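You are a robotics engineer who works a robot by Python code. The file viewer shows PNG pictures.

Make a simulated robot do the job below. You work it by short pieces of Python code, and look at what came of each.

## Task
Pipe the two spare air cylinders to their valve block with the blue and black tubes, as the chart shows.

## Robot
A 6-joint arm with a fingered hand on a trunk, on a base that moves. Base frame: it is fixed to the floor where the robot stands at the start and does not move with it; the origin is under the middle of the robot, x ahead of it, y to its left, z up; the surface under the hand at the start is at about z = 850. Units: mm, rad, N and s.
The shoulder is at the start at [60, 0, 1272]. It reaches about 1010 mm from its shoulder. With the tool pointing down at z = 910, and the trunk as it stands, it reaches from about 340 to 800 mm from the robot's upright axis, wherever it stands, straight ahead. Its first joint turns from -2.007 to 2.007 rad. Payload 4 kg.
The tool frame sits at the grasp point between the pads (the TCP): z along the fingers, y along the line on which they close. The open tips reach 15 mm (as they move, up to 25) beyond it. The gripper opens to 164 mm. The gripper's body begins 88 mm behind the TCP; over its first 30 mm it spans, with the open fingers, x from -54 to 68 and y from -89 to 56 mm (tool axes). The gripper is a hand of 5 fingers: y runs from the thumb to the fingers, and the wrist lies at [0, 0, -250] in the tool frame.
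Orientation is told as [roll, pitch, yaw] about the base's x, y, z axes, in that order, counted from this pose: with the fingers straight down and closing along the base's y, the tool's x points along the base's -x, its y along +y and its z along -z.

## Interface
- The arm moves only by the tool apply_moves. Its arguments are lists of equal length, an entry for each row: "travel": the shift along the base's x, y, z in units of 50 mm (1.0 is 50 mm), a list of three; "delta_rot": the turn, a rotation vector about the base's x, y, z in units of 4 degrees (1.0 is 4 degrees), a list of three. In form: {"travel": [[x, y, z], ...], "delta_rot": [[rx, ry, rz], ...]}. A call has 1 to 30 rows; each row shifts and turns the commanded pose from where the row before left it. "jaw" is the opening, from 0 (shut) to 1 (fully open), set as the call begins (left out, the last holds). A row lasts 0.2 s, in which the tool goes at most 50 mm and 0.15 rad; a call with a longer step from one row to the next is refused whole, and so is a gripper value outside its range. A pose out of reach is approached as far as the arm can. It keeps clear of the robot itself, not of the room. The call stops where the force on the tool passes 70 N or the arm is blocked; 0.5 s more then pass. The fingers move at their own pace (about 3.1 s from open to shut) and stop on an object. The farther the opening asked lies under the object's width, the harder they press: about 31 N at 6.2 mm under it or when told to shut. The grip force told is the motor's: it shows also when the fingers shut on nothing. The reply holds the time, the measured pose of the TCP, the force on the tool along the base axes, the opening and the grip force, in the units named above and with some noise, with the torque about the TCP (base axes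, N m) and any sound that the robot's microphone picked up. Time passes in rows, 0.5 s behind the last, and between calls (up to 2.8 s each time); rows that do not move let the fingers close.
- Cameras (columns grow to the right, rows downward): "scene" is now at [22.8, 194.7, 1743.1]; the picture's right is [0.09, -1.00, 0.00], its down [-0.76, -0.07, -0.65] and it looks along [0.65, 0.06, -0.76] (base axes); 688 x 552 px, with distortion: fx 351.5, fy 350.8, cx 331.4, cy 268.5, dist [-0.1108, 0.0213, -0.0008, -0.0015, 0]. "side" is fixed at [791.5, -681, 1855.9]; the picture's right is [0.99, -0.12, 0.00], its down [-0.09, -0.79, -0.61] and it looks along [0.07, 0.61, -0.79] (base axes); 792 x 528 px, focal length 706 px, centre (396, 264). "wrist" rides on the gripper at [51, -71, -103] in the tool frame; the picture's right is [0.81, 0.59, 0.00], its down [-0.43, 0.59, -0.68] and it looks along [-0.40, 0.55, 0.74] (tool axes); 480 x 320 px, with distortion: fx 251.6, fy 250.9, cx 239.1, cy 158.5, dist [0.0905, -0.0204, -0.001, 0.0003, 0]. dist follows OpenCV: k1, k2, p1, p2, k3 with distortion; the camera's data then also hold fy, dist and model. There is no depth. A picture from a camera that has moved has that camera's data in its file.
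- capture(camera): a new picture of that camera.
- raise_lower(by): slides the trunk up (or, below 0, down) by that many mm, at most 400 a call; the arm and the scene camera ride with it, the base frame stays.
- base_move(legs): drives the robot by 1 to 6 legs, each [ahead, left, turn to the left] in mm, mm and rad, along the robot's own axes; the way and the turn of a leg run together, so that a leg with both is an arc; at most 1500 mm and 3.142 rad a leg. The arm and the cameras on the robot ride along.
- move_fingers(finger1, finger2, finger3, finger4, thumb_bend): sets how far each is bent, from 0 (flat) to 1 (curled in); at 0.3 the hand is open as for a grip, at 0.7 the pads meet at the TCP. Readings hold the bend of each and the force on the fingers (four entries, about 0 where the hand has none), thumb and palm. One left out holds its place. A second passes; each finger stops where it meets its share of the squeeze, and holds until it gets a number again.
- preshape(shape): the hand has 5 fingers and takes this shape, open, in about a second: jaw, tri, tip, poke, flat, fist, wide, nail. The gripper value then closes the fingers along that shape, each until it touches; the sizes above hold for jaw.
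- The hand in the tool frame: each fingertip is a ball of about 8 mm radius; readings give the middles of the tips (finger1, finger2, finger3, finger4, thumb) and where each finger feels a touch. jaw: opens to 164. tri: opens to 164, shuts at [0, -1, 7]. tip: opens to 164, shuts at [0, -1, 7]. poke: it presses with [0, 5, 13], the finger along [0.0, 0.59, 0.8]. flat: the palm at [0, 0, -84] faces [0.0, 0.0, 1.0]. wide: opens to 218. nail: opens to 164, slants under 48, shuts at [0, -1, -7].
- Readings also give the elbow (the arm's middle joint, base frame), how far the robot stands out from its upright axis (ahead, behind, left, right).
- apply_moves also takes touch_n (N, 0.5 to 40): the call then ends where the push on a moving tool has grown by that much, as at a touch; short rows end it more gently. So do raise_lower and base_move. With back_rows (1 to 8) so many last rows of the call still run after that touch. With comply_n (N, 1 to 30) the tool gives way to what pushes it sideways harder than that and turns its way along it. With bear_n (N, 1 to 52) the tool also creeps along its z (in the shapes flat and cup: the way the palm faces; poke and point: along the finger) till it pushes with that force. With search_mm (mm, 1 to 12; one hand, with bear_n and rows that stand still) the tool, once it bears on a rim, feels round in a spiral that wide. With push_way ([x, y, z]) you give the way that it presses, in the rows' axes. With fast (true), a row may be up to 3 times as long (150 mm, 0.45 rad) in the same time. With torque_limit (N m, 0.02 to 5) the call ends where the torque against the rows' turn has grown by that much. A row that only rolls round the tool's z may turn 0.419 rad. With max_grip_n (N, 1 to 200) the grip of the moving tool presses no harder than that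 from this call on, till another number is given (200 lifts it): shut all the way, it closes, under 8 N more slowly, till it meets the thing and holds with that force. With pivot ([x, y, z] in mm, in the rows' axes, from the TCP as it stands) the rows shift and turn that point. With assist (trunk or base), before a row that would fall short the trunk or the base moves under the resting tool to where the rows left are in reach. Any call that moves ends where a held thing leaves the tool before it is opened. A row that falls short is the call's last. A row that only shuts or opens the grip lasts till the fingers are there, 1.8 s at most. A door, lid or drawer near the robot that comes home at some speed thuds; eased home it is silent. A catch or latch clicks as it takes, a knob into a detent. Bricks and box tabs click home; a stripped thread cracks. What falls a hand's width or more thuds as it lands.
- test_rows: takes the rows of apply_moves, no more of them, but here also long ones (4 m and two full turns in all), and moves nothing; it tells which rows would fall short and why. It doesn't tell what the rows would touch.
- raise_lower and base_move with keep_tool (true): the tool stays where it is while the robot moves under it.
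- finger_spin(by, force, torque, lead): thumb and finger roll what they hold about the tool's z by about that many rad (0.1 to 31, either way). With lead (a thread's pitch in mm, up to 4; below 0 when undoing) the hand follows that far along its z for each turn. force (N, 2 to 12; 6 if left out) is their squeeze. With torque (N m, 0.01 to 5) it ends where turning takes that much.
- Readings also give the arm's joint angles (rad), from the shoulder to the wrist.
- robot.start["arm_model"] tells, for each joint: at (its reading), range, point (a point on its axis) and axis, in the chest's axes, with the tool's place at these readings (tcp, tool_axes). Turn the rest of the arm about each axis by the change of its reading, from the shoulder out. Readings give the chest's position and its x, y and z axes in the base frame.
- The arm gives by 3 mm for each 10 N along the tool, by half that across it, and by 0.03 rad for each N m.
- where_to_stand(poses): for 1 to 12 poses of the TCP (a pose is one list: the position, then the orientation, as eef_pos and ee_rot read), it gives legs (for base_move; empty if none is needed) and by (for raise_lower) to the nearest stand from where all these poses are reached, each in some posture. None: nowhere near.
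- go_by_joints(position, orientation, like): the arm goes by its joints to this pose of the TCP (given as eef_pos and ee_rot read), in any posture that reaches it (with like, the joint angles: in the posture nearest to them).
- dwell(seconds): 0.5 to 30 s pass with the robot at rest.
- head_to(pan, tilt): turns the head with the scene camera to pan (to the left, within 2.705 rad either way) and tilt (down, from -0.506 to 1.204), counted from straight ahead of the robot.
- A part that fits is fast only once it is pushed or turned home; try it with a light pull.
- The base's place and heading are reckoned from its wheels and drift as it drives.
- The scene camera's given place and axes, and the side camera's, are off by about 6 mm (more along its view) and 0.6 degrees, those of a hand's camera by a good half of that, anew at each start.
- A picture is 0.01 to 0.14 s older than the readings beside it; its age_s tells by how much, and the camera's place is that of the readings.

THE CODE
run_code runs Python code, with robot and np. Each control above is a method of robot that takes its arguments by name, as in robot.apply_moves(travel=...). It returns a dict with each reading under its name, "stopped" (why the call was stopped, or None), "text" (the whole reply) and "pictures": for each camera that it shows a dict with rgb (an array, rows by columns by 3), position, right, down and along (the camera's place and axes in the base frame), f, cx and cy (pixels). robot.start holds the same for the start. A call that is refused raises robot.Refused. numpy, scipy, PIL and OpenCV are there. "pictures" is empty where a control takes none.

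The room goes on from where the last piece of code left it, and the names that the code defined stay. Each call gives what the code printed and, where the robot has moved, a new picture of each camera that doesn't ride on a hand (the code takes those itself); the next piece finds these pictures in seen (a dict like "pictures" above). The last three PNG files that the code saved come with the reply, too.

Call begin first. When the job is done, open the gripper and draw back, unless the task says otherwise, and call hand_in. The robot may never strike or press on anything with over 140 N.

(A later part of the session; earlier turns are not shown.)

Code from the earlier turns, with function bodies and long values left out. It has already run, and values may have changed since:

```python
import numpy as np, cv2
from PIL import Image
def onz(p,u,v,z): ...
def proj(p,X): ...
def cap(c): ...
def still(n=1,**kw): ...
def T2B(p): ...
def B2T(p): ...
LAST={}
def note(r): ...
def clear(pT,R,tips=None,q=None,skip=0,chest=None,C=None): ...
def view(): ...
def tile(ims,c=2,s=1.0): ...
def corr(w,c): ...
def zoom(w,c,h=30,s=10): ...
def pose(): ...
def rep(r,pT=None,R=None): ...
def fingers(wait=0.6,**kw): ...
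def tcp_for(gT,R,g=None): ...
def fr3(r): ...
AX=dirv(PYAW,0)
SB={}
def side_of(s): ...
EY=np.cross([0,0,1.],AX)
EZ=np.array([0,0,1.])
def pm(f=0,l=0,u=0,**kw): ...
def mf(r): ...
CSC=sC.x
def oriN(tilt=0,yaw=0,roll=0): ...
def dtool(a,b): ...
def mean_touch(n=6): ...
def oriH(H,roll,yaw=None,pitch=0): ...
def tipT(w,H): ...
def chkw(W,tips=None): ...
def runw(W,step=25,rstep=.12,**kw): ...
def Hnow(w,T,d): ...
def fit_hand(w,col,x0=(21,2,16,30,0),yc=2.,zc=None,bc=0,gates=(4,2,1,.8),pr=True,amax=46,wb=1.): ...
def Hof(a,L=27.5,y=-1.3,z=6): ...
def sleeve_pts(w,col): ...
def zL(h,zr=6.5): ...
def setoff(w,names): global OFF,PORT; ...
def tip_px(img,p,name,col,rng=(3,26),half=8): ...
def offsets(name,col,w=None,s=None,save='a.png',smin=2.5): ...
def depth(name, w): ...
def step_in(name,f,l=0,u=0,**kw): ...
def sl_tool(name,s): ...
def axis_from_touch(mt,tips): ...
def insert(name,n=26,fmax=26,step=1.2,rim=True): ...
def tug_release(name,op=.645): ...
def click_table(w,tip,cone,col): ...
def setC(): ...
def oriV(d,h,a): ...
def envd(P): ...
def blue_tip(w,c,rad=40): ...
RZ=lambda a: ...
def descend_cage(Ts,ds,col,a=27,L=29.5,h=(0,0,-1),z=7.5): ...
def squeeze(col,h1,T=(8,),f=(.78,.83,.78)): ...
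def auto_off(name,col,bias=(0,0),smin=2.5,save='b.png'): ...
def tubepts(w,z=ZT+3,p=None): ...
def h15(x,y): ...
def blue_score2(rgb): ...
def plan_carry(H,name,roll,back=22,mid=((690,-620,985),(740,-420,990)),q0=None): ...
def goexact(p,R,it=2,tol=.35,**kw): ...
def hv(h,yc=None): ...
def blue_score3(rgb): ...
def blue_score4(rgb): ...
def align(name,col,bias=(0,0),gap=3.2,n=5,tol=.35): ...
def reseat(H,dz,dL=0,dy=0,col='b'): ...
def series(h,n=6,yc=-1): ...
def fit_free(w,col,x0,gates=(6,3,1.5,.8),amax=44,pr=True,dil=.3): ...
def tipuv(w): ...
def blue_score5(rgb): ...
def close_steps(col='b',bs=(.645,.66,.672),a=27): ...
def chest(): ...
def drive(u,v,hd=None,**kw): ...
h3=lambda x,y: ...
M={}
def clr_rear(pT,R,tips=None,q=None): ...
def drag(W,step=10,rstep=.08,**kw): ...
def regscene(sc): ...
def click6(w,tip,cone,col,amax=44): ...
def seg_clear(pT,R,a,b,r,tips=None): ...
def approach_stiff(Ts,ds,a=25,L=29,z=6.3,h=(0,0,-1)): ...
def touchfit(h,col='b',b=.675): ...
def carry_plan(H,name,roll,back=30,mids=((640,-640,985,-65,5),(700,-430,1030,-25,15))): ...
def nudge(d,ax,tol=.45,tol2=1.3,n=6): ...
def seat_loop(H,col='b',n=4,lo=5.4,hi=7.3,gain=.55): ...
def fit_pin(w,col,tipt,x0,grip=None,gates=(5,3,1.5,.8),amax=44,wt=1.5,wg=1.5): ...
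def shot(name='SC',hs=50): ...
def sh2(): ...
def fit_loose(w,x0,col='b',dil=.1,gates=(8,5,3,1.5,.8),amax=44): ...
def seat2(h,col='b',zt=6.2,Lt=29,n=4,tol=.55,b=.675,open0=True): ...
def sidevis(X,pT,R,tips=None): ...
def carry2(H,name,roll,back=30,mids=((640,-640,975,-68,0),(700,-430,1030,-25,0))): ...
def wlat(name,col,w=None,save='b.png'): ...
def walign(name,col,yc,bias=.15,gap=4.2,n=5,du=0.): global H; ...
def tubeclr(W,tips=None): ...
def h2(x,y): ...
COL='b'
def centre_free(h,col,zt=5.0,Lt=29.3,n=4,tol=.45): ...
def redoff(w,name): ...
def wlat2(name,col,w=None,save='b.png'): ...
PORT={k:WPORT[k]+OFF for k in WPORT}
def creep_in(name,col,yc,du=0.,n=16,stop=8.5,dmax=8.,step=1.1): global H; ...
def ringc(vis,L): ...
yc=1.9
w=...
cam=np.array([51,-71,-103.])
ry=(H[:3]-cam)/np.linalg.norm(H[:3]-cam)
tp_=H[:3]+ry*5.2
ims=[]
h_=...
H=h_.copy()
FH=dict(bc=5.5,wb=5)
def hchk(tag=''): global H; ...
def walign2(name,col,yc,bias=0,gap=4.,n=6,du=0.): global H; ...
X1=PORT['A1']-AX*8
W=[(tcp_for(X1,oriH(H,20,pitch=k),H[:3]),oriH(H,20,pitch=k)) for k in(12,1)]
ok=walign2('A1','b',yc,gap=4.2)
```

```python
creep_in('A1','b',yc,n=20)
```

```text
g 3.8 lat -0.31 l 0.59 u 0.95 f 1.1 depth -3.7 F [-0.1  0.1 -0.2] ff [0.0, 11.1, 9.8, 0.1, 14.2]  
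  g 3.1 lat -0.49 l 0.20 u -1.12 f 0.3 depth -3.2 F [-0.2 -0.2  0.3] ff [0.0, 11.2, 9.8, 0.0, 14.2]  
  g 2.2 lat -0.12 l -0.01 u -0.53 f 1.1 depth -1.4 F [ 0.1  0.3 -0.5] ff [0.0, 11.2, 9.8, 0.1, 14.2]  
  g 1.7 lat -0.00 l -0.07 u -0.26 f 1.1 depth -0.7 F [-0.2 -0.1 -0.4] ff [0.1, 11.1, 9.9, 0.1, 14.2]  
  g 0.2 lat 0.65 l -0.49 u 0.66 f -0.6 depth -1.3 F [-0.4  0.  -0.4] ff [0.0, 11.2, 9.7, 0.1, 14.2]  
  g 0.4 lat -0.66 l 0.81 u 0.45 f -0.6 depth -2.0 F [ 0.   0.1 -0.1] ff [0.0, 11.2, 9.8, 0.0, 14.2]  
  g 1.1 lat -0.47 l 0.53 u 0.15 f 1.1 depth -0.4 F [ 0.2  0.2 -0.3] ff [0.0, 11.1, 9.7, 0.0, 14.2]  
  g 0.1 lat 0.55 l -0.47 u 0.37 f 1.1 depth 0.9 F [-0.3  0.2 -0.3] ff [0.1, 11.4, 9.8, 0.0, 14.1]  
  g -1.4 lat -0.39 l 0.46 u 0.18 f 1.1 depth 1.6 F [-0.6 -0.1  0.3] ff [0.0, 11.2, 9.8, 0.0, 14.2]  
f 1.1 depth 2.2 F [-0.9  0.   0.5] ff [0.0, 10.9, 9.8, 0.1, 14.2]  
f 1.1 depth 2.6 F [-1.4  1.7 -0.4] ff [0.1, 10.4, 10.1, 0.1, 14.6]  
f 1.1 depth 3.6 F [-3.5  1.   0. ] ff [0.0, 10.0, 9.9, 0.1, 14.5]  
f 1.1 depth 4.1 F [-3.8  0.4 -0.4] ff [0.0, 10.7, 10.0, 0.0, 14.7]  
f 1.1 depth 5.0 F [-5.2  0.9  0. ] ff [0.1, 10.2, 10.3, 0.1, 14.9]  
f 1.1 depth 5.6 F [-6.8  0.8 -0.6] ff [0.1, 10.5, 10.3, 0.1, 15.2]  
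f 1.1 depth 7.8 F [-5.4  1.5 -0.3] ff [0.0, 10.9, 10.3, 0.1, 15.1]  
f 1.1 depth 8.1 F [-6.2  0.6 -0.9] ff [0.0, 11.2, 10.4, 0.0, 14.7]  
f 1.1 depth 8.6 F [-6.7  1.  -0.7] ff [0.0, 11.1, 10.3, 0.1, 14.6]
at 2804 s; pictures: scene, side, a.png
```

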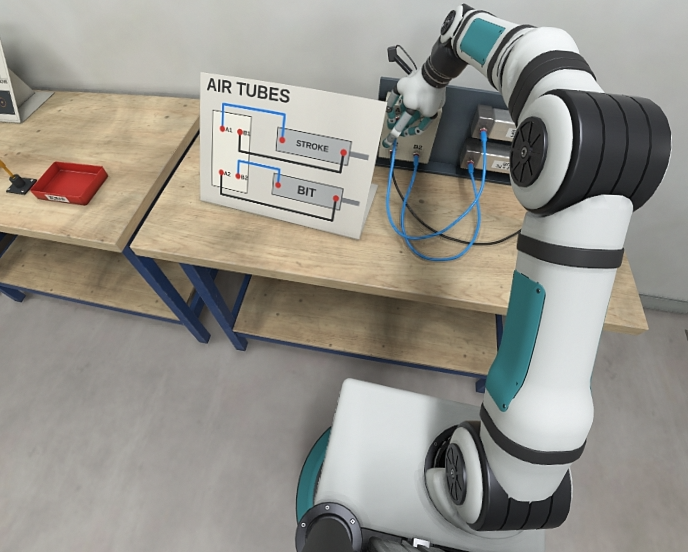

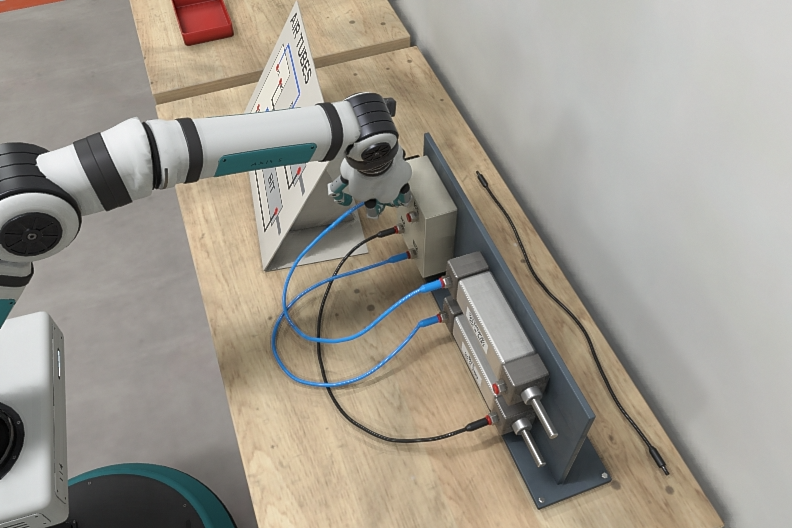

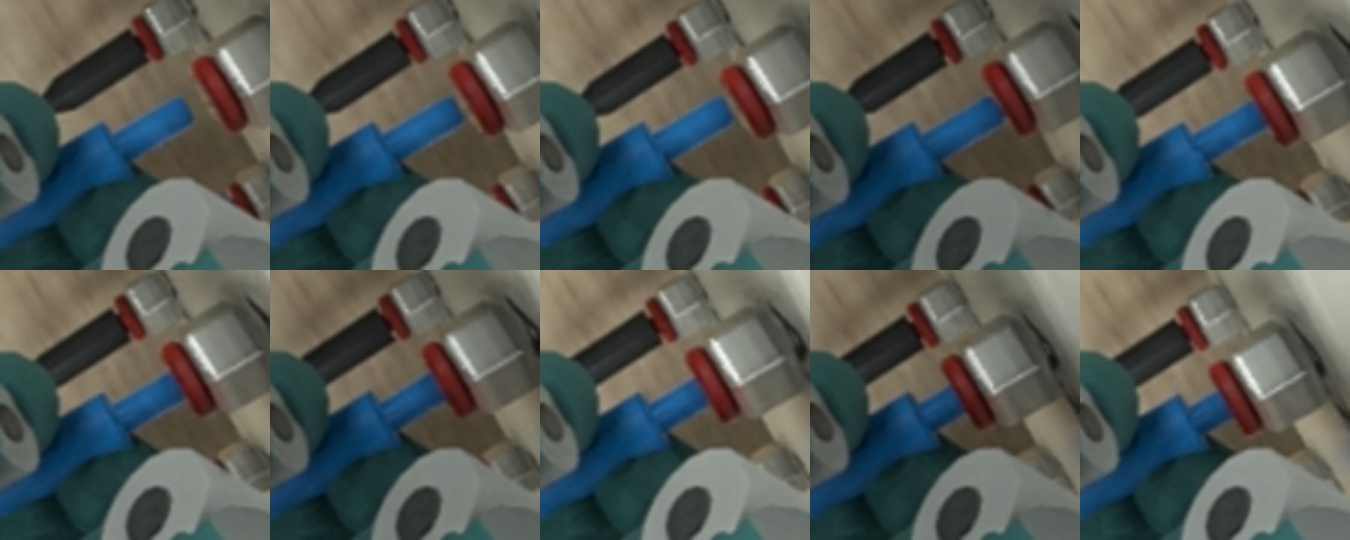

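```python
pm(-3,hold=2,quiet=True);print(mf(LAST));w=view();Pin=tipT(w,H);print('tip',Pin-PORT['A1'])
r=fingers(finger2=.65,finger3=.65,thumb_bend=.645,wait=1.2);fr3(r)
H=Hof(20,31,-1.2,6.2);Rp=oriH(H,21);X1=PORT['A1']+AX*7.5+EY*.8
W=[(tcp_for(X1,Rp,H[:3]),Rp)];chkw(W,tips=LAST['fingertips']);print(clear(tcp_for(X1+AX*12,Rp,H[:3]),Rp,LAST['fingertips']))
r=runw(W,step=2,rstep=.03,touch_n=3);still(2);nudge(W[0][0]-pose()[0],EZ,tol=.6,tol2=1.2,n=3)
w=view();h0=Hnow(w,X1,AX);print('pred',h0.round(1),zL(h0))
h,im=fit_hand(w,'b',x0=h0,yc=h0[1],gates=(5,3,1.5,.8));Image.fromarray(im).save('a.png');print(tipT(w,h)-PORT['A1'],B2T(w['R']@dtool(*h[3:])),mf(LAST))
```

```text
[-2.   1.   0.6]
tip [ 9.48  0.09 -1.17]
open 48.0 grip 0.6 tips [[11.7, 14.8, 7.3], [-11.1, 15.5, 5.8], [0.7, -21.4, 7.0]] ff [0.0, 0.9, 0.0, 0.1, 0.0, 0.0] F [ 0.  -1.3  0.8] ['touch: [-, [12.0, 8.1, 7.1], -, -, -]']
way {'table': 148, 'panel': 5, 'fit': 7, 'chart': 13, 'wall': 305} ikerr 0.0 margin 0.40 min|q5| 0.83 qend [-0.22  0.46  0.    1.46  0.38  0.83  1.61]
{'table': 148, 'panel': 2, 'fit': 5, 'chart': 15, 'wall': 305}
at [ 843.3  -59.4 1024.7] F [-0.  -0.2 -0.6] err [-2.2  0.4  0.6] rot 0.21deg q [-0.22  0.45  0.    1.47  0.38  0.83  1.61] 
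nudge 2 left [-0.   0.6 -0.5]
pred [29.  -1.5 17.4 19.8  0.2] (np.float64(6.925502415131087), np.float64(30.942666465219162))
in hand: tip [29.  -1.5 18.1] a 18.9 b 0.0 axis at x=0 [ 0.  -1.5  8.2] len 30.6 n 148 dil -0.27
[ 7.69  1.32 -0.6 ] [1.   0.04 0.02] [-0.3  0.  -0.1]
at 2815 s; pictures: scene, side, a.png
```

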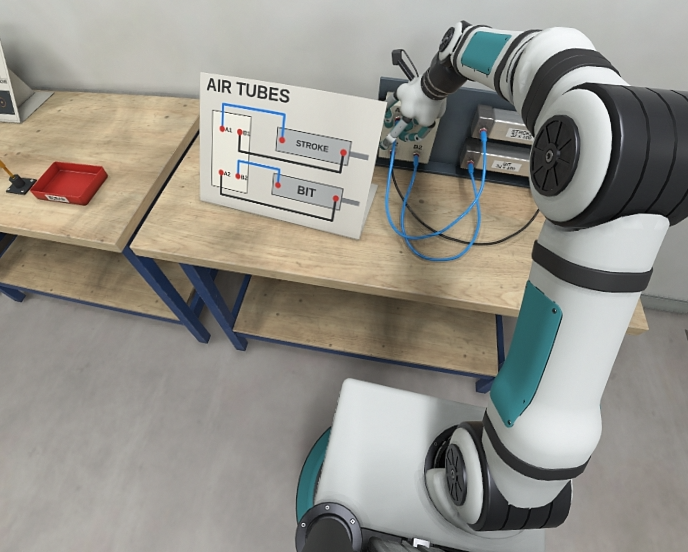

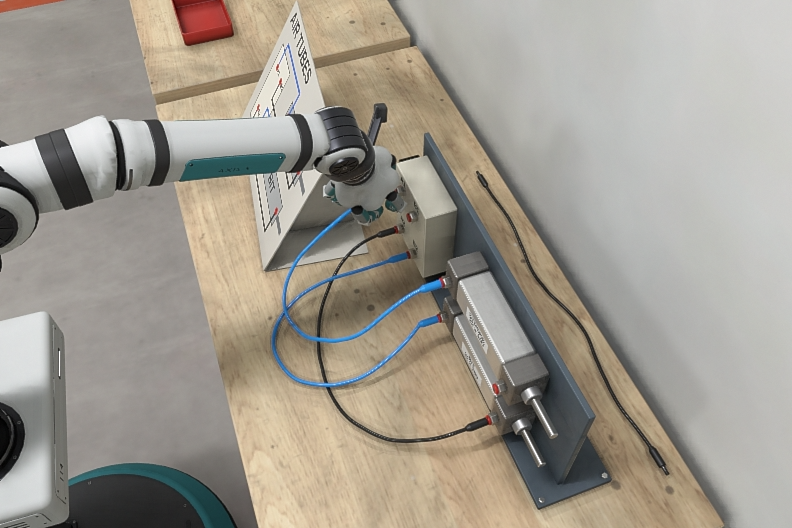

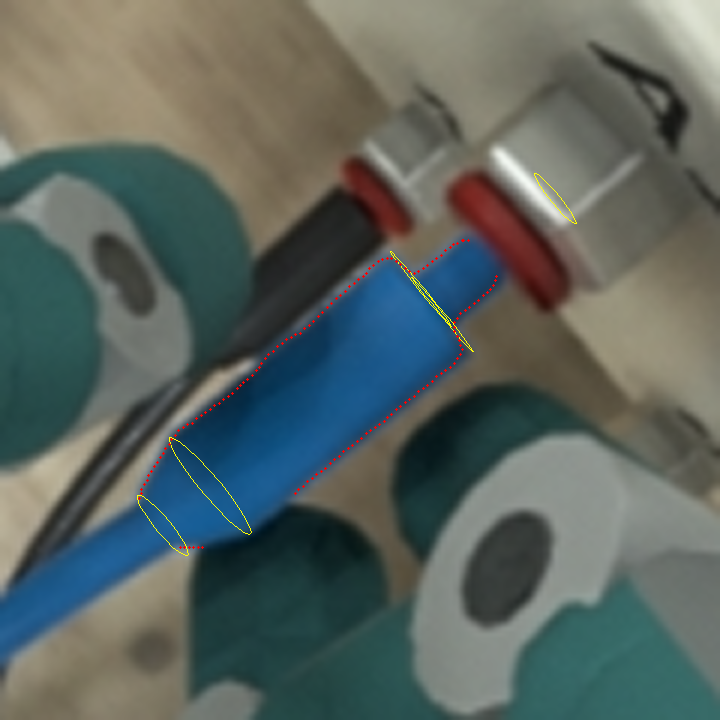

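```python
R=pose()[1];a=np.radians(20);perp=B2T(R@np.array([-np.sin(a),0,np.cos(a)]));p0=pose()[0]
nudge(perp*1.3-AX*.5,perp,tol=.5,tol2=1.2,n=4);print(R.T@T2B(pose()[0]-p0))
fingers(finger2=.665,finger3=.665,thumb_bend=.665,wait=.5);h=touchfit(Hof(20,31,-1.5,6.5),'b',b=.677);print(zL(h),mf(LAST))
```

```text
nudge 3 left [0.5 0.2 0.4]
[-1.49  0.35  1.19]
[[8.3, 13.3, 6.2], [-7.7, 12.2, 7.5], [-0.4, -11.3, 6.1]] [2.5, 1.4, 4.4] yc 0.7 [None, [7.8, 5.2, 6.7], [-5.9, 4.6, 6.5], None, [0.3, -6.2, 6.3]]
in hand: tip [30.   0.7 20.6] a 24.8 b 0.0 axis at x=0 [0.  0.7 6.8] len 33.0 n 75 dil -0.17
(np.float64(6.756626278167024), np.float64(33.13935931158226)) [ 0.5  0.4 -0.1]
at 2823 s; pictures: scene, side, a.png
```

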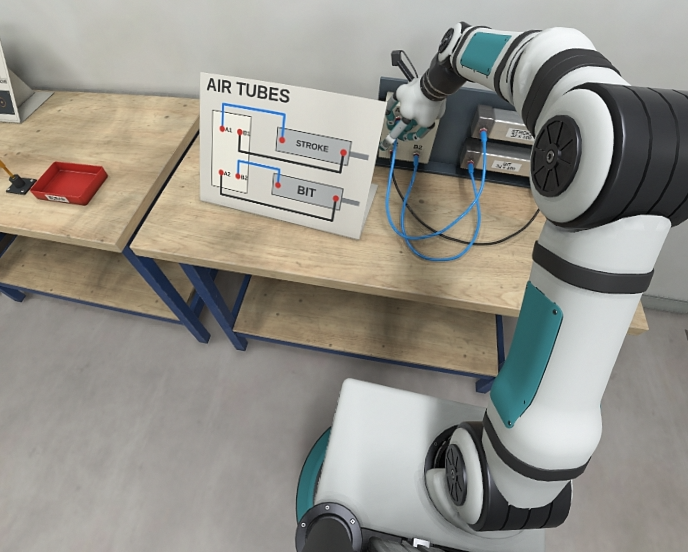

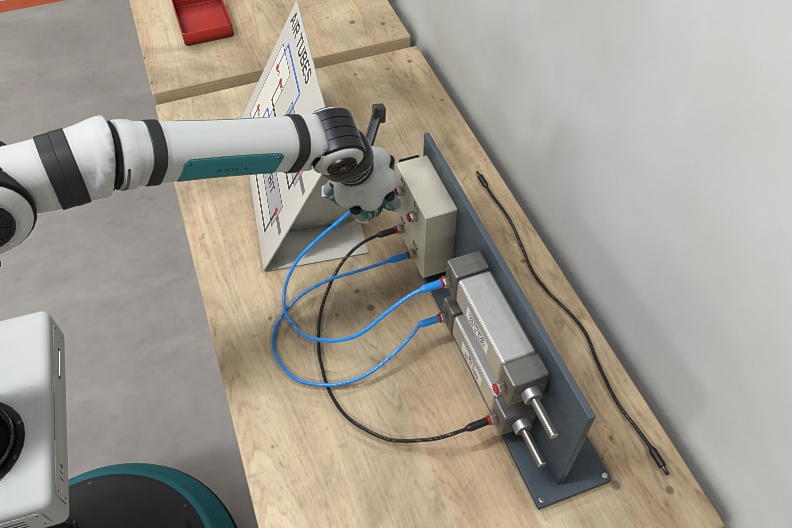

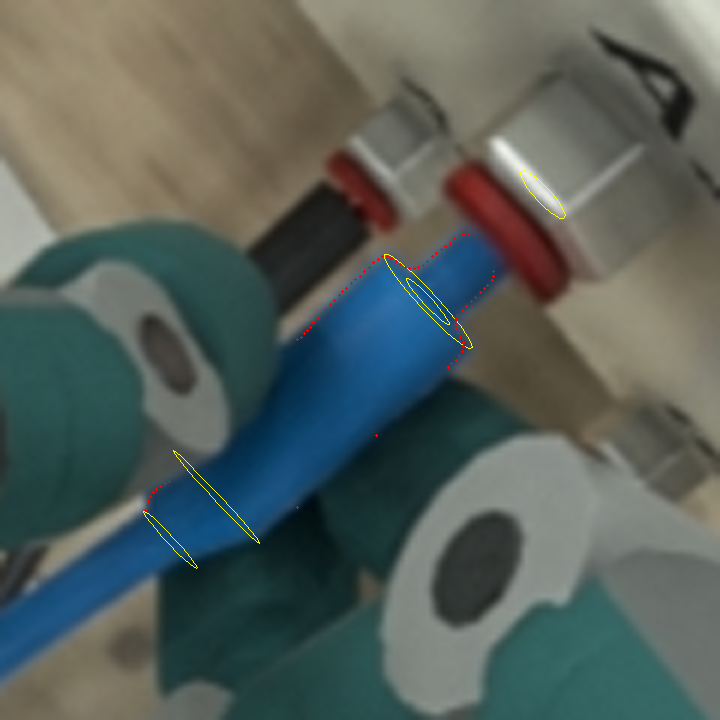

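```python
note(still(1,max_grip_n=28))
r=fingers(finger2=.78,finger3=.83,thumb_bend=.78,wait=1.0);fr3(r)
if r['finger_force']<17: r=fingers(finger2=.78,finger3=.83,thumb_bend=.78,wait=1.0);fr3(r)
mt=mean_touch(2);yc=(mt[1][1]+mt[2][1])/4+mt[4][1]/2;H,im=fit_hand(view(),'b',x0=h,yc=yc,gates=(3,1.5,.8),wb=.4);print(mf(LAST))
ok=insert('A1',n=16,rim=False,step=1.4,fmax=24);print(ok)
```

```text
open 43.0 grip 20.0 tips [[7.4, 13.2, 6.5], [-6.9, 12.2, 5.8], [-0.5, -8.5, 5.7]] ff [0.1, 9.4, 10.1, 0.1, 21.3, 0.0] F [0.2 3.2 0.3] ['touch: [-, [7.2, 7.8, 7.0], [-5.0, 8.0, 6.1], -, [-0.1, -4.2, 6.5]]']
in hand: tip [29.   2.8 22.3] a 31.2 b 0.7 axis at x=0 [0.  2.4 4.7] len 33.9 n 70 dil -0.12
[-0.4  2.8  0.7]
f 1.4 depth 5.9 F [-3.   1.4  0.8] ff [0.0, 10.0, 10.6, 0.1, 21.4]  
      Fy -1.6 Fperp -0.2 touch z-tip z [0.1, -0.5, -0.1]
f 1.4 depth 6.0 F [-4.   1.3  1.1] ff [0.0, 10.2, 10.7, 0.1, 21.4]  
      Fy -1.6 Fperp -0.6 touch z-tip z [-0.4, -0.7, -0.2]
f 1.4 depth 7.2 F [-9.1  1.6  0.9] ff [0.0, 10.0, 11.0, 0.1, 22.1]  
      Fy -1.9 Fperp -0.3 touch z-tip z [-0.7, -1.1, -0.1]
f 1.4 depth 7.7 F [-11.6   1.5   1.1] ff [0.0, 10.1, 10.8, 0.0, 22.5]  
      Fy -1.8 Fperp -0.5 touch z-tip z [-0.6, -0.8, -1.4]
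f 1.4 depth 8.9 F [-12.9   2.    1.4] ff [0.1, 10.2, 10.7, 0.1, 22.7]  
      Fy -2.4 Fperp -0.6 touch z-tip z [-0.4, -3.3, -0.8]
f 1.4 depth 10.0 F [-14.    2.6   0.9] ff [0.1, 10.0, 10.7, 0.1, 22.7]  
      Fy -2.8 Fperp 0.1 touch z-tip z [-1.3, -2.8, -0.3]
f 1.4 depth 10.4 F [-14.5   2.4   0.2] ff [0.1, 10.1, 10.8, 0.1, 22.6]  
      Fy -2.4 Fperp 0.7 touch z-tip z [-2.3, -2.9, 0.0]
f 1.4 depth 11.6 F [-16.1   2.    0.2] ff [0.0, 10.2, 10.7, 0.1, 22.6]  
      Fy -2.0 Fperp 0.5 touch z-tip z [-1.8, -1.9, 0.1]
f 1.4 depth 12.1 F [-16.5   2.5   0.9] ff [0.0, 10.2, 10.8, 0.0, 22.7]  
      Fy -2.7 Fperp 0.1 touch z-tip z [-1.4, -1.9, 0.1]
f 1.4 depth 16.1 F [-13.2   1.4   0.1] ff [0.0, 10.8, 10.6, 0.0, 21.8]  ['heard: snap']
      Fy -1.4 Fperp 0.4 touch z-tip z [-0.5, -2.1, -0.1]
True
at 2836 s; pictures: scene, side, a.png
```

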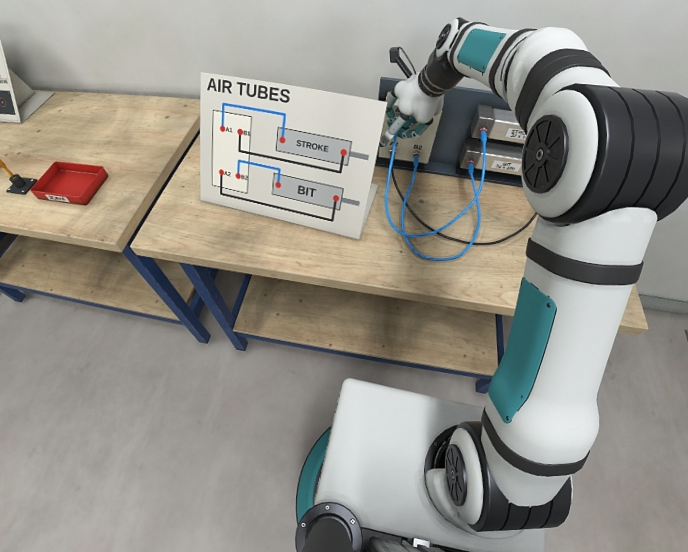

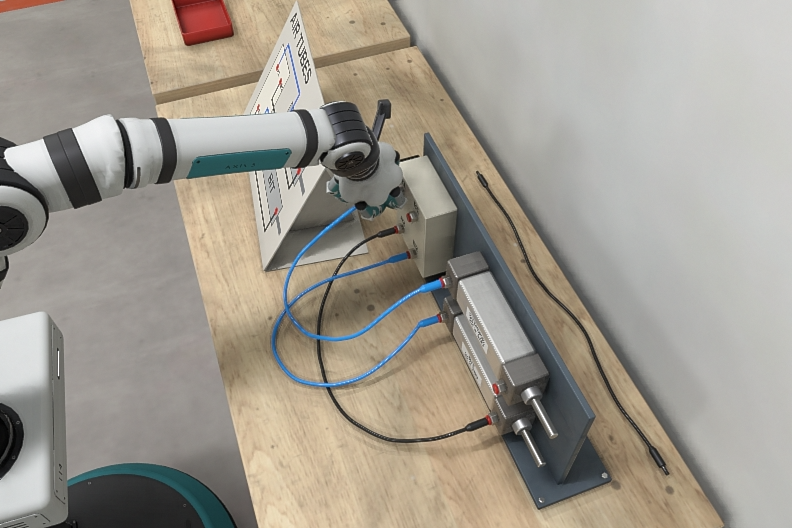

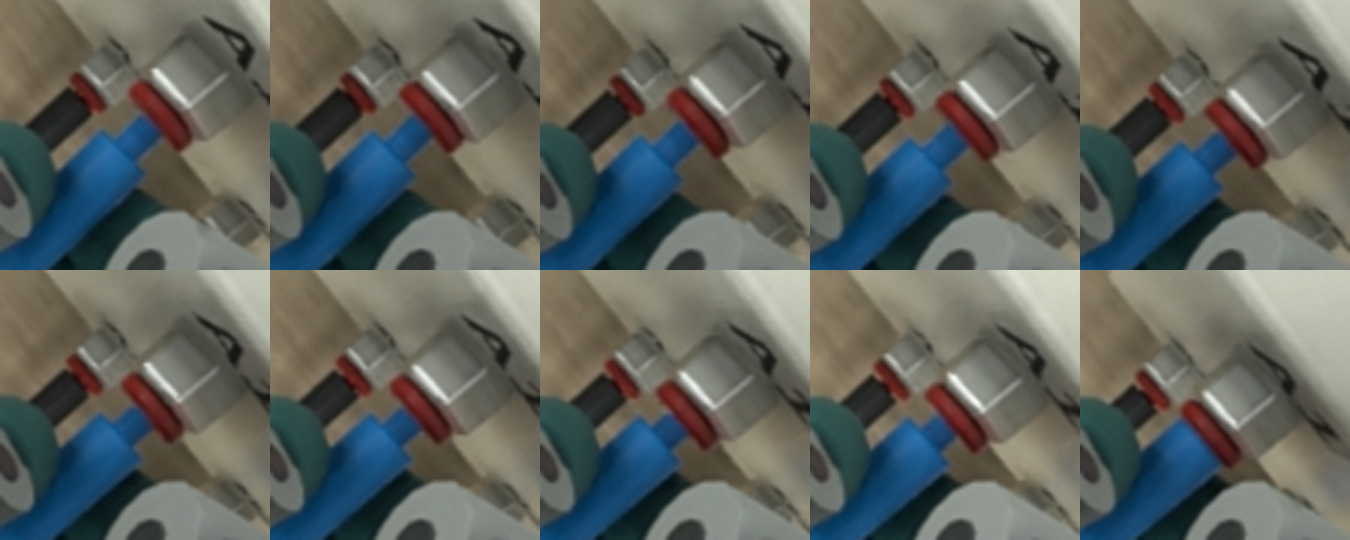

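```python
held=tug_release('A1',op=.65);print('held',held)
p,R=pose();Z=B2T(R[:,2]);W=[(p-Z*32,R),(p-Z*75-EY*30,R),(p-Z*75-EY*130-AX*40+EZ*20,R)]
chkw(W,tips=LAST['fingertips'])
if held:
    r=runw(W[:1],step=5,touch_n=4)
    if not r['stopped']: r=runw(W[1:],step=15)
    w=view();Image.fromarray(w['rgb']).resize((960,640),Image.LANCZOS).save('b.png')
print({k:(v if np.size(v)<8 else np.shape(v)) for k,v in M.items()} if isinstance(M,dict) else 'M overwritten')
```

```text
f -3.0 depth 15.6 F [-8.8  2.2  0.9] ff [0.0, 10.2, 10.0, 0.1, 21.7]  
f -1.3 depth 15.1 F [-6.1  2.3  0. ] ff [0.1, 10.3, 10.1, 0.1, 21.3]  
f -1.3 depth 14.9 F [-2.7  3.2 -0. ] ff [0.0, 10.2, 9.5, 0.0, 21.3]  
f -1.3 depth 14.3 F [-0.   2.3  0.7] ff [0.1, 10.3, 9.1, 0.0, 20.9]  
f -1.3 depth 14.1 F [0.9 3.4 0.7] ff [0.0, 10.0, 9.3, 0.0, 21.5]  
f -1.3 depth 13.5 F [ 4.   3.1 -0.8] ff [0.0, 10.2, 9.0, 0.0, 20.3]  
f -1.3 depth 13.1 F [ 7.7  1.5 -0.7] ff [0.1, 10.3, 9.1, 0.0, 19.3]  
open 45.1 grip 0.0 tips [[8.1, 14.7, 7.4], [-9.1, 15.4, 6.3], [0.2, -17.7, 5.3]] ff [0.0, 0.8, 0.0, 0.1, 0.0, 0.0] F [-0.1 -0.7 -0.2] ['touch: [-, [7.5, 7.5, 7.2], -, -, -]']
held True
way {'table': 154, 'panel': 14, 'fit': 13, 'chart': 8, 'wall': 316} ikerr 0.0 margin 0.36 min|q5| 0.85 qend [0.06 0.22 0.   1.58 0.44 1.05 1.37]
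at [ 839.5  -67.7 1053.3] F [-0.   0.4 -1.2] err [ 1.3 -0.4  1. ] rot 0.08deg q [-0.2   0.42  0.    1.45  0.37  0.88  1.62] 
at [ 789.8 -216.  1109.5] F [-0.1  0.7 -1.4] err [ 0.2 -2.1 -0.6] rot 0.15deg q [0.06 0.22 0.   1.59 0.44 1.05 1.36] 
{'rear1': array([1156.85, -470.99,  851.3 ]), 'rear2': array([1143.51, -279.76,  851.3 ]), 'btip': array([1071.55, -476.9 ,  857.3 ]), 'brear': array([1067.19, -427.93,  857.3 ]), 'btube': array([1058.61, -365.04,  854.3 ]), 'ktube1': array([1120.17, -493.31,  854.3 ]), 'ktube2': array([1108.09, -417.45,  854.3 ]), 'ktube3': array([1110.22, -349.86,  854.3 ]), 'cornR': array([1041.48, -527.48,  861.3 ]), 'cornF': array([ 926.32, -535.28,  861.3 ]), 'edge': array([1032.32, -388.17,  861.3 ]), 'platefoot': array([ 970.1 , -509.48,  861.3 ]), 'platefoot2': array([941.38, -25.39, 861.3 ]), 'screw': array([ 931.29, -525.03,  862.3 ])}
at 2850 s; pictures: scene, side, a.png, b.png
```

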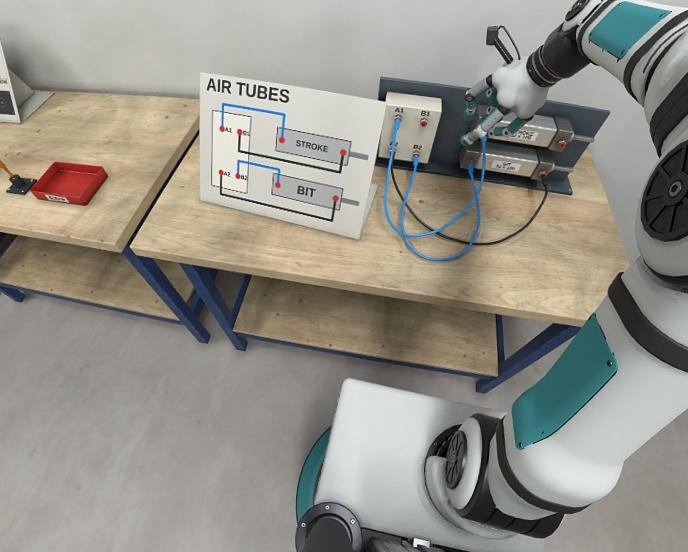

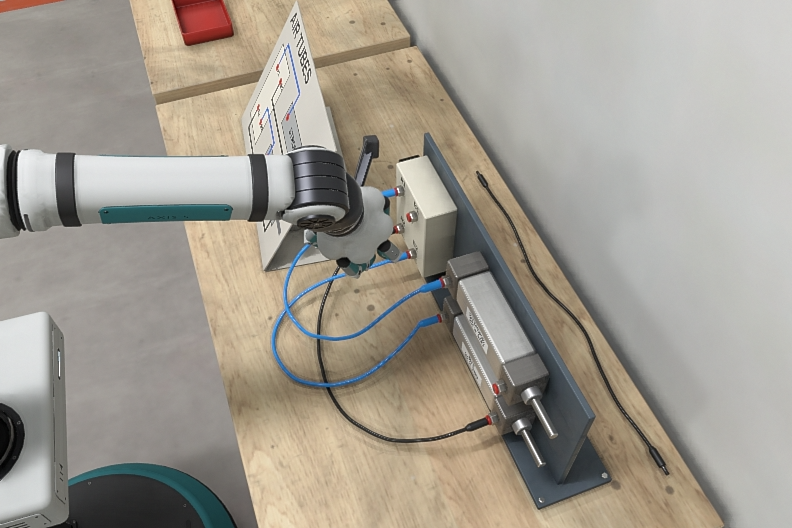

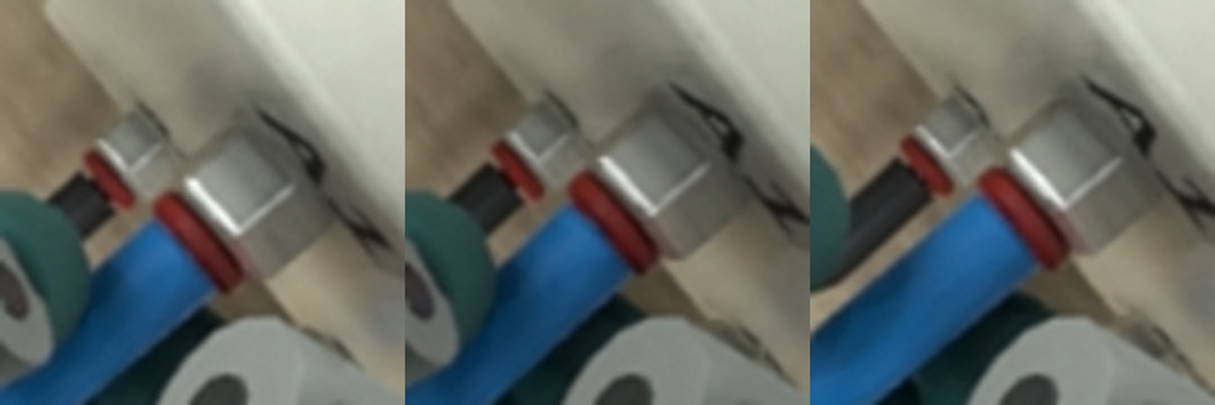

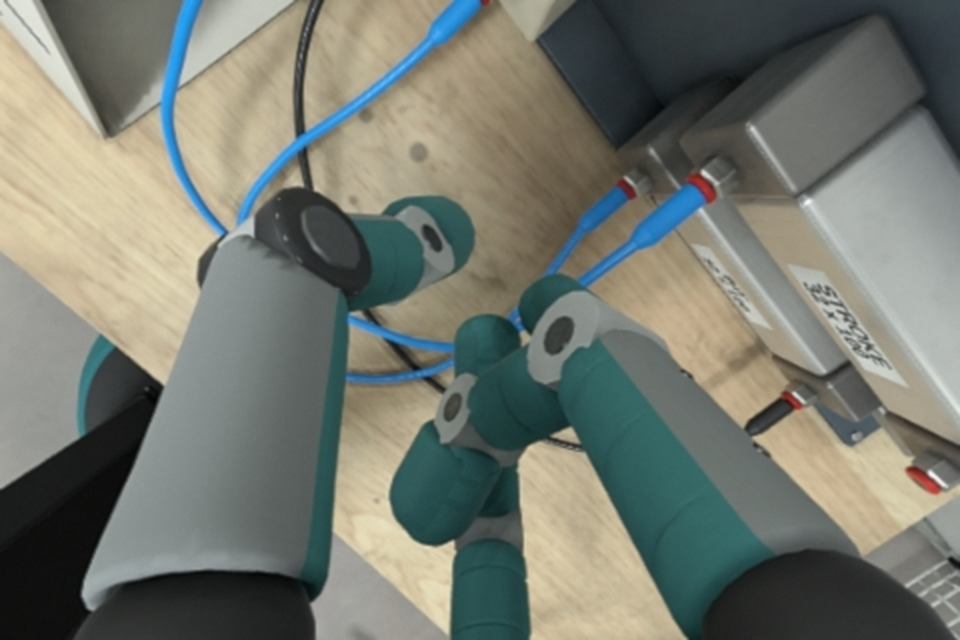

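```python
W=[(np.array([700,-273,1170.]),oriN(0,0,0))]
if chkw(W,tips=LAST['fingertips']):
    r=runw(W,step=25,rstep=.1);r=note(robot.raise_lower(by=120));rep(r)
    r=note(robot.head_to(pan=-1.2,tilt=.9));Image.fromarray(cap('scene')['rgb']).save('a.png');r=note(robot.head_to(pan=0,tilt=1.0))
    r=drive(120,-1090,70);print(pose()[0])
```

```text
way {'table': 251, 'panel': 126, 'fit': 127, 'chart': 164, 'wall': 384} ikerr 0.0 margin -0.14 min|q5| 1.18 qend [-0.    0.19  0.    1.4  -0.    1.56  1.57]
at 2850 s; pictures: none, as the robot has not moved
```

```python
W=[(np.array([700,-273,1125.]),oriN(12,0,0))]
if chkw(W,tips=LAST['fingertips']):
    r=runw(W,step=25,rstep=.1);r=note(robot.raise_lower(by=150));rep(r)
    r=note(robot.head_to(pan=-1.2,tilt=.9));Image.fromarray(cap('scene')['rgb']).save('a.png');r=note(robot.head_to(pan=0,tilt=1.0))
    r=drive(120,-1090,70);print(pose()[0])
```

```text
way {'table': 237, 'panel': 120, 'fit': 119, 'chart': 162, 'wall': 391} ikerr 0.0 margin 0.22 min|q5| 1.08 qend [-0.    0.04  0.    1.7  -0.    1.19  1.57]
at [ 699.5 -270.1 1123.7] F [0.2 0.8 0.4] err [-0.5  2.9 -1.3] rot 0.11deg q [-0.    0.03  0.    1.71  0.    1.19  1.58] 
at [ 701.4 -268.7 1272.8] F [-0.3 -0.  -0.8] q [-0.01  0.03  0.    1.71  0.    1.19  1.58] 
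chest [  115. -1092.  1199.] hd 70.1 
[ 305.85 -555.1  1272.5 ]
at 2865 s; pictures: scene, side, a.png
```

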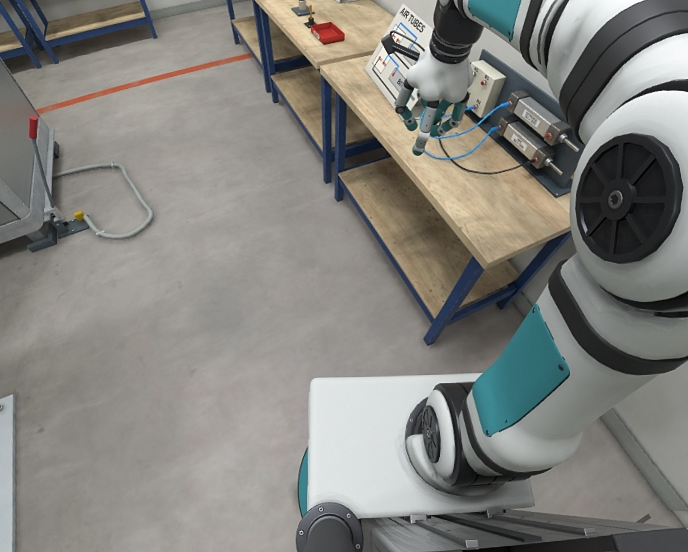

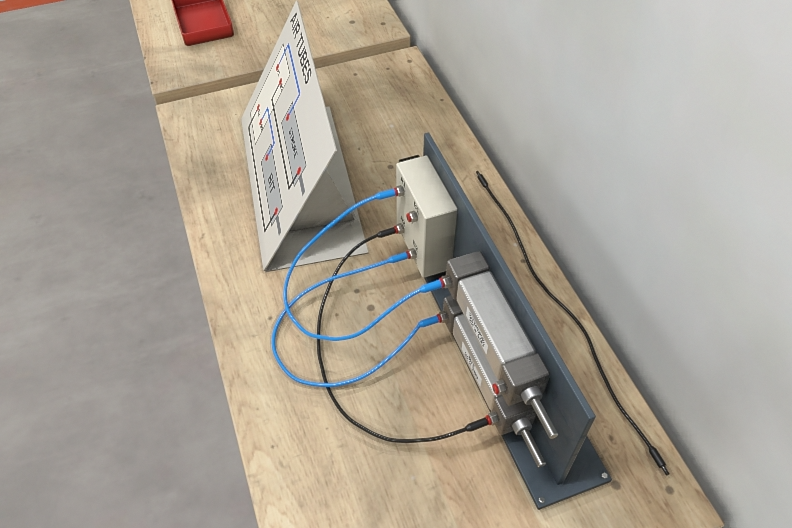

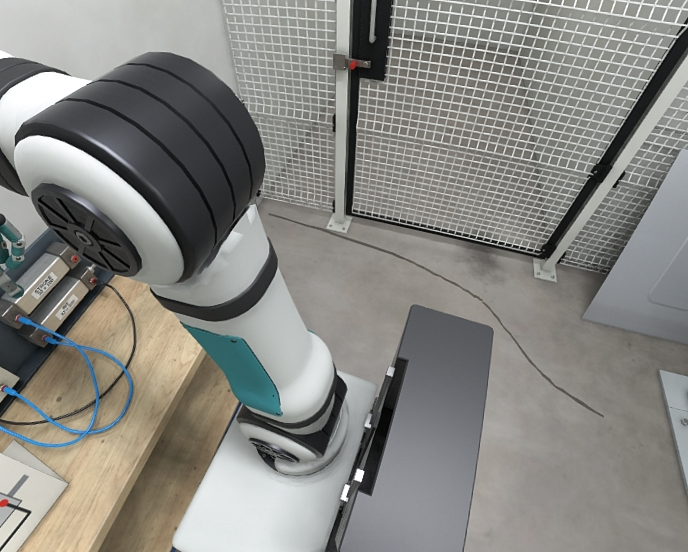

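```python
r=drive(720,-1095);print(pose()[0],LAST['joint angles'])
r=note(robot.head_to(pan=-.35,tilt=.9));sc=cap('scene');Image.fromarray(sc['rgb']).resize((1376,1104),Image.LANCZOS).save('a.png')
```

```text
chest [  723. -1099.  1198.] hd 70.2 
[ 912.43 -563.87 1273.3 ] [-0.005, 0.033, 0.0, 1.71, 0.0, 1.19, 1.58]
at 2870 s; pictures: scene, side, a.png
```

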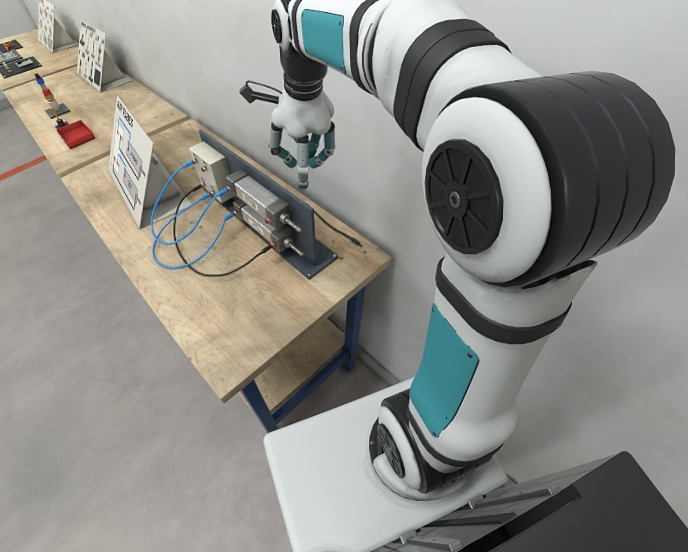

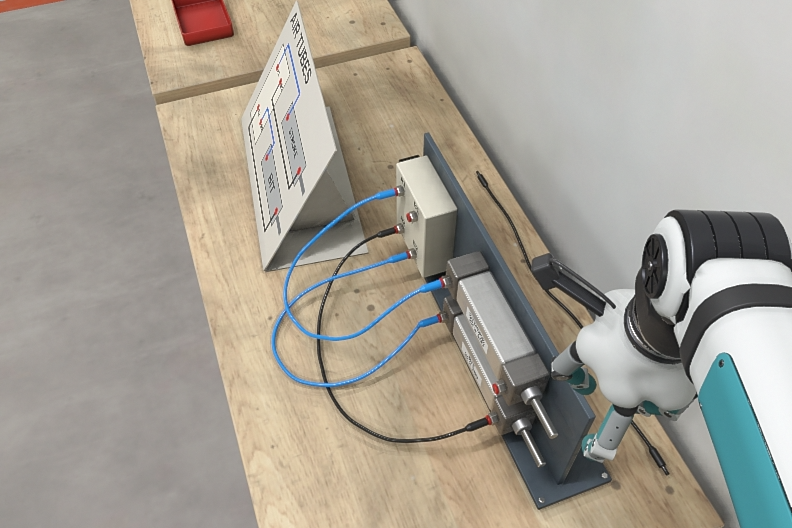

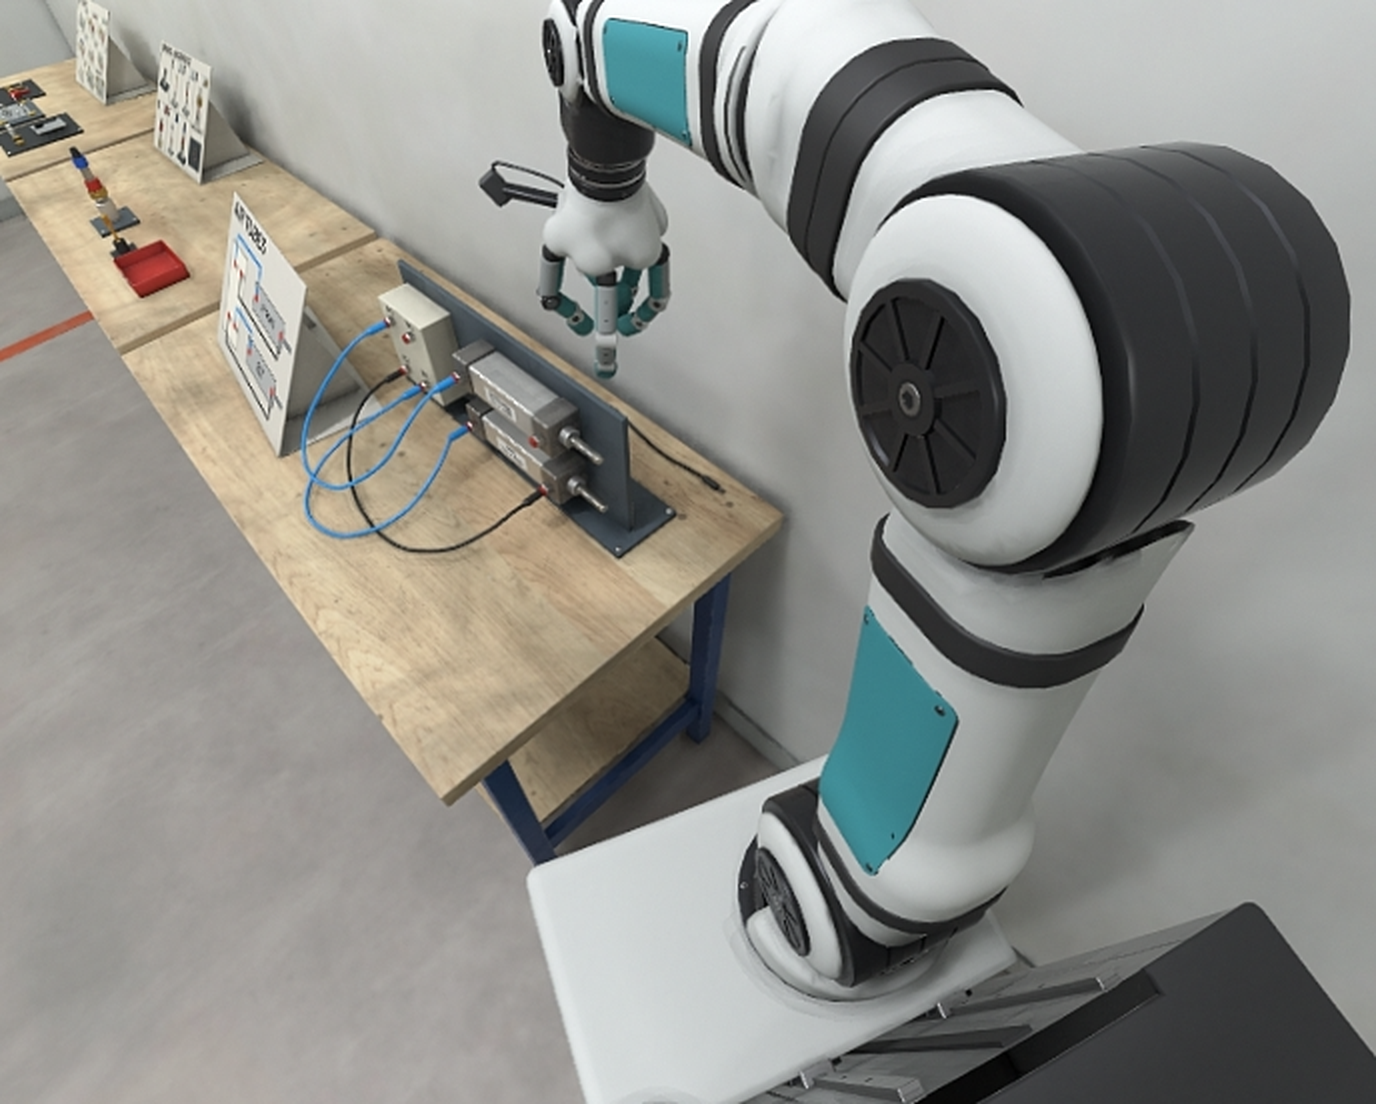

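```python
pc=corr(sc,CSC)
def sz(x,y,z): return B2T(onz(pc,*h2(x,y),z)).round(1)
for n,(x,y,z) in dict(footF=(617,556,861),footR=(677,513,861),plate=(632,531,861),tip=(724,491,857),cone=(702,476,857),benchR=(782,516,851),benchF=(446,796,851),rear2=(640,424,851),wall1=(712,706,0),wall2=(795,772,0),wall3=(1010,958,0),skirt=(722,692,80)).items(): print(n,sz(x,y,z))
Image.fromarray(zoom(sc,(360,262),50,10)).save('a.png')
r=note(robot.preshape(shape='nail'));r=note(still(14,jaw=.16));print(r['fingertips'],r['opening'],r['bend'])
```

```text
footF [ 915.6 -543.5  861. ]
footR [1032.6 -539.1  861. ]
plate [ 960.3 -522.2  861. ]
tip [1118.8 -550.4  857. ]
cone [1114.3 -505.5  857. ]
benchR [1154.7 -639.8  851. ]
benchF [ 553.6 -679.6  851. ]
rear2 [1119.8 -346.9  851. ]
wall1 [1166.3 -549.3    0. ]
wall2 [1200.  -807.9    0. ]
wall3 [ 1245.9 -1411.7     0. ]
skirt [1181.8 -561.3   80. ]
[[113.0, -37.1, -11.2], [12.6, 16.8, -7.2], [-12.1, 16.7, -7.3], [-112.8, -36.8, -11.0], [0.7, -20.3, -8.0]] 26.5 [0.0, 0.7, 0.7, 0.0, 0.58]
at 2876 s; pictures: scene, side, a.png
```

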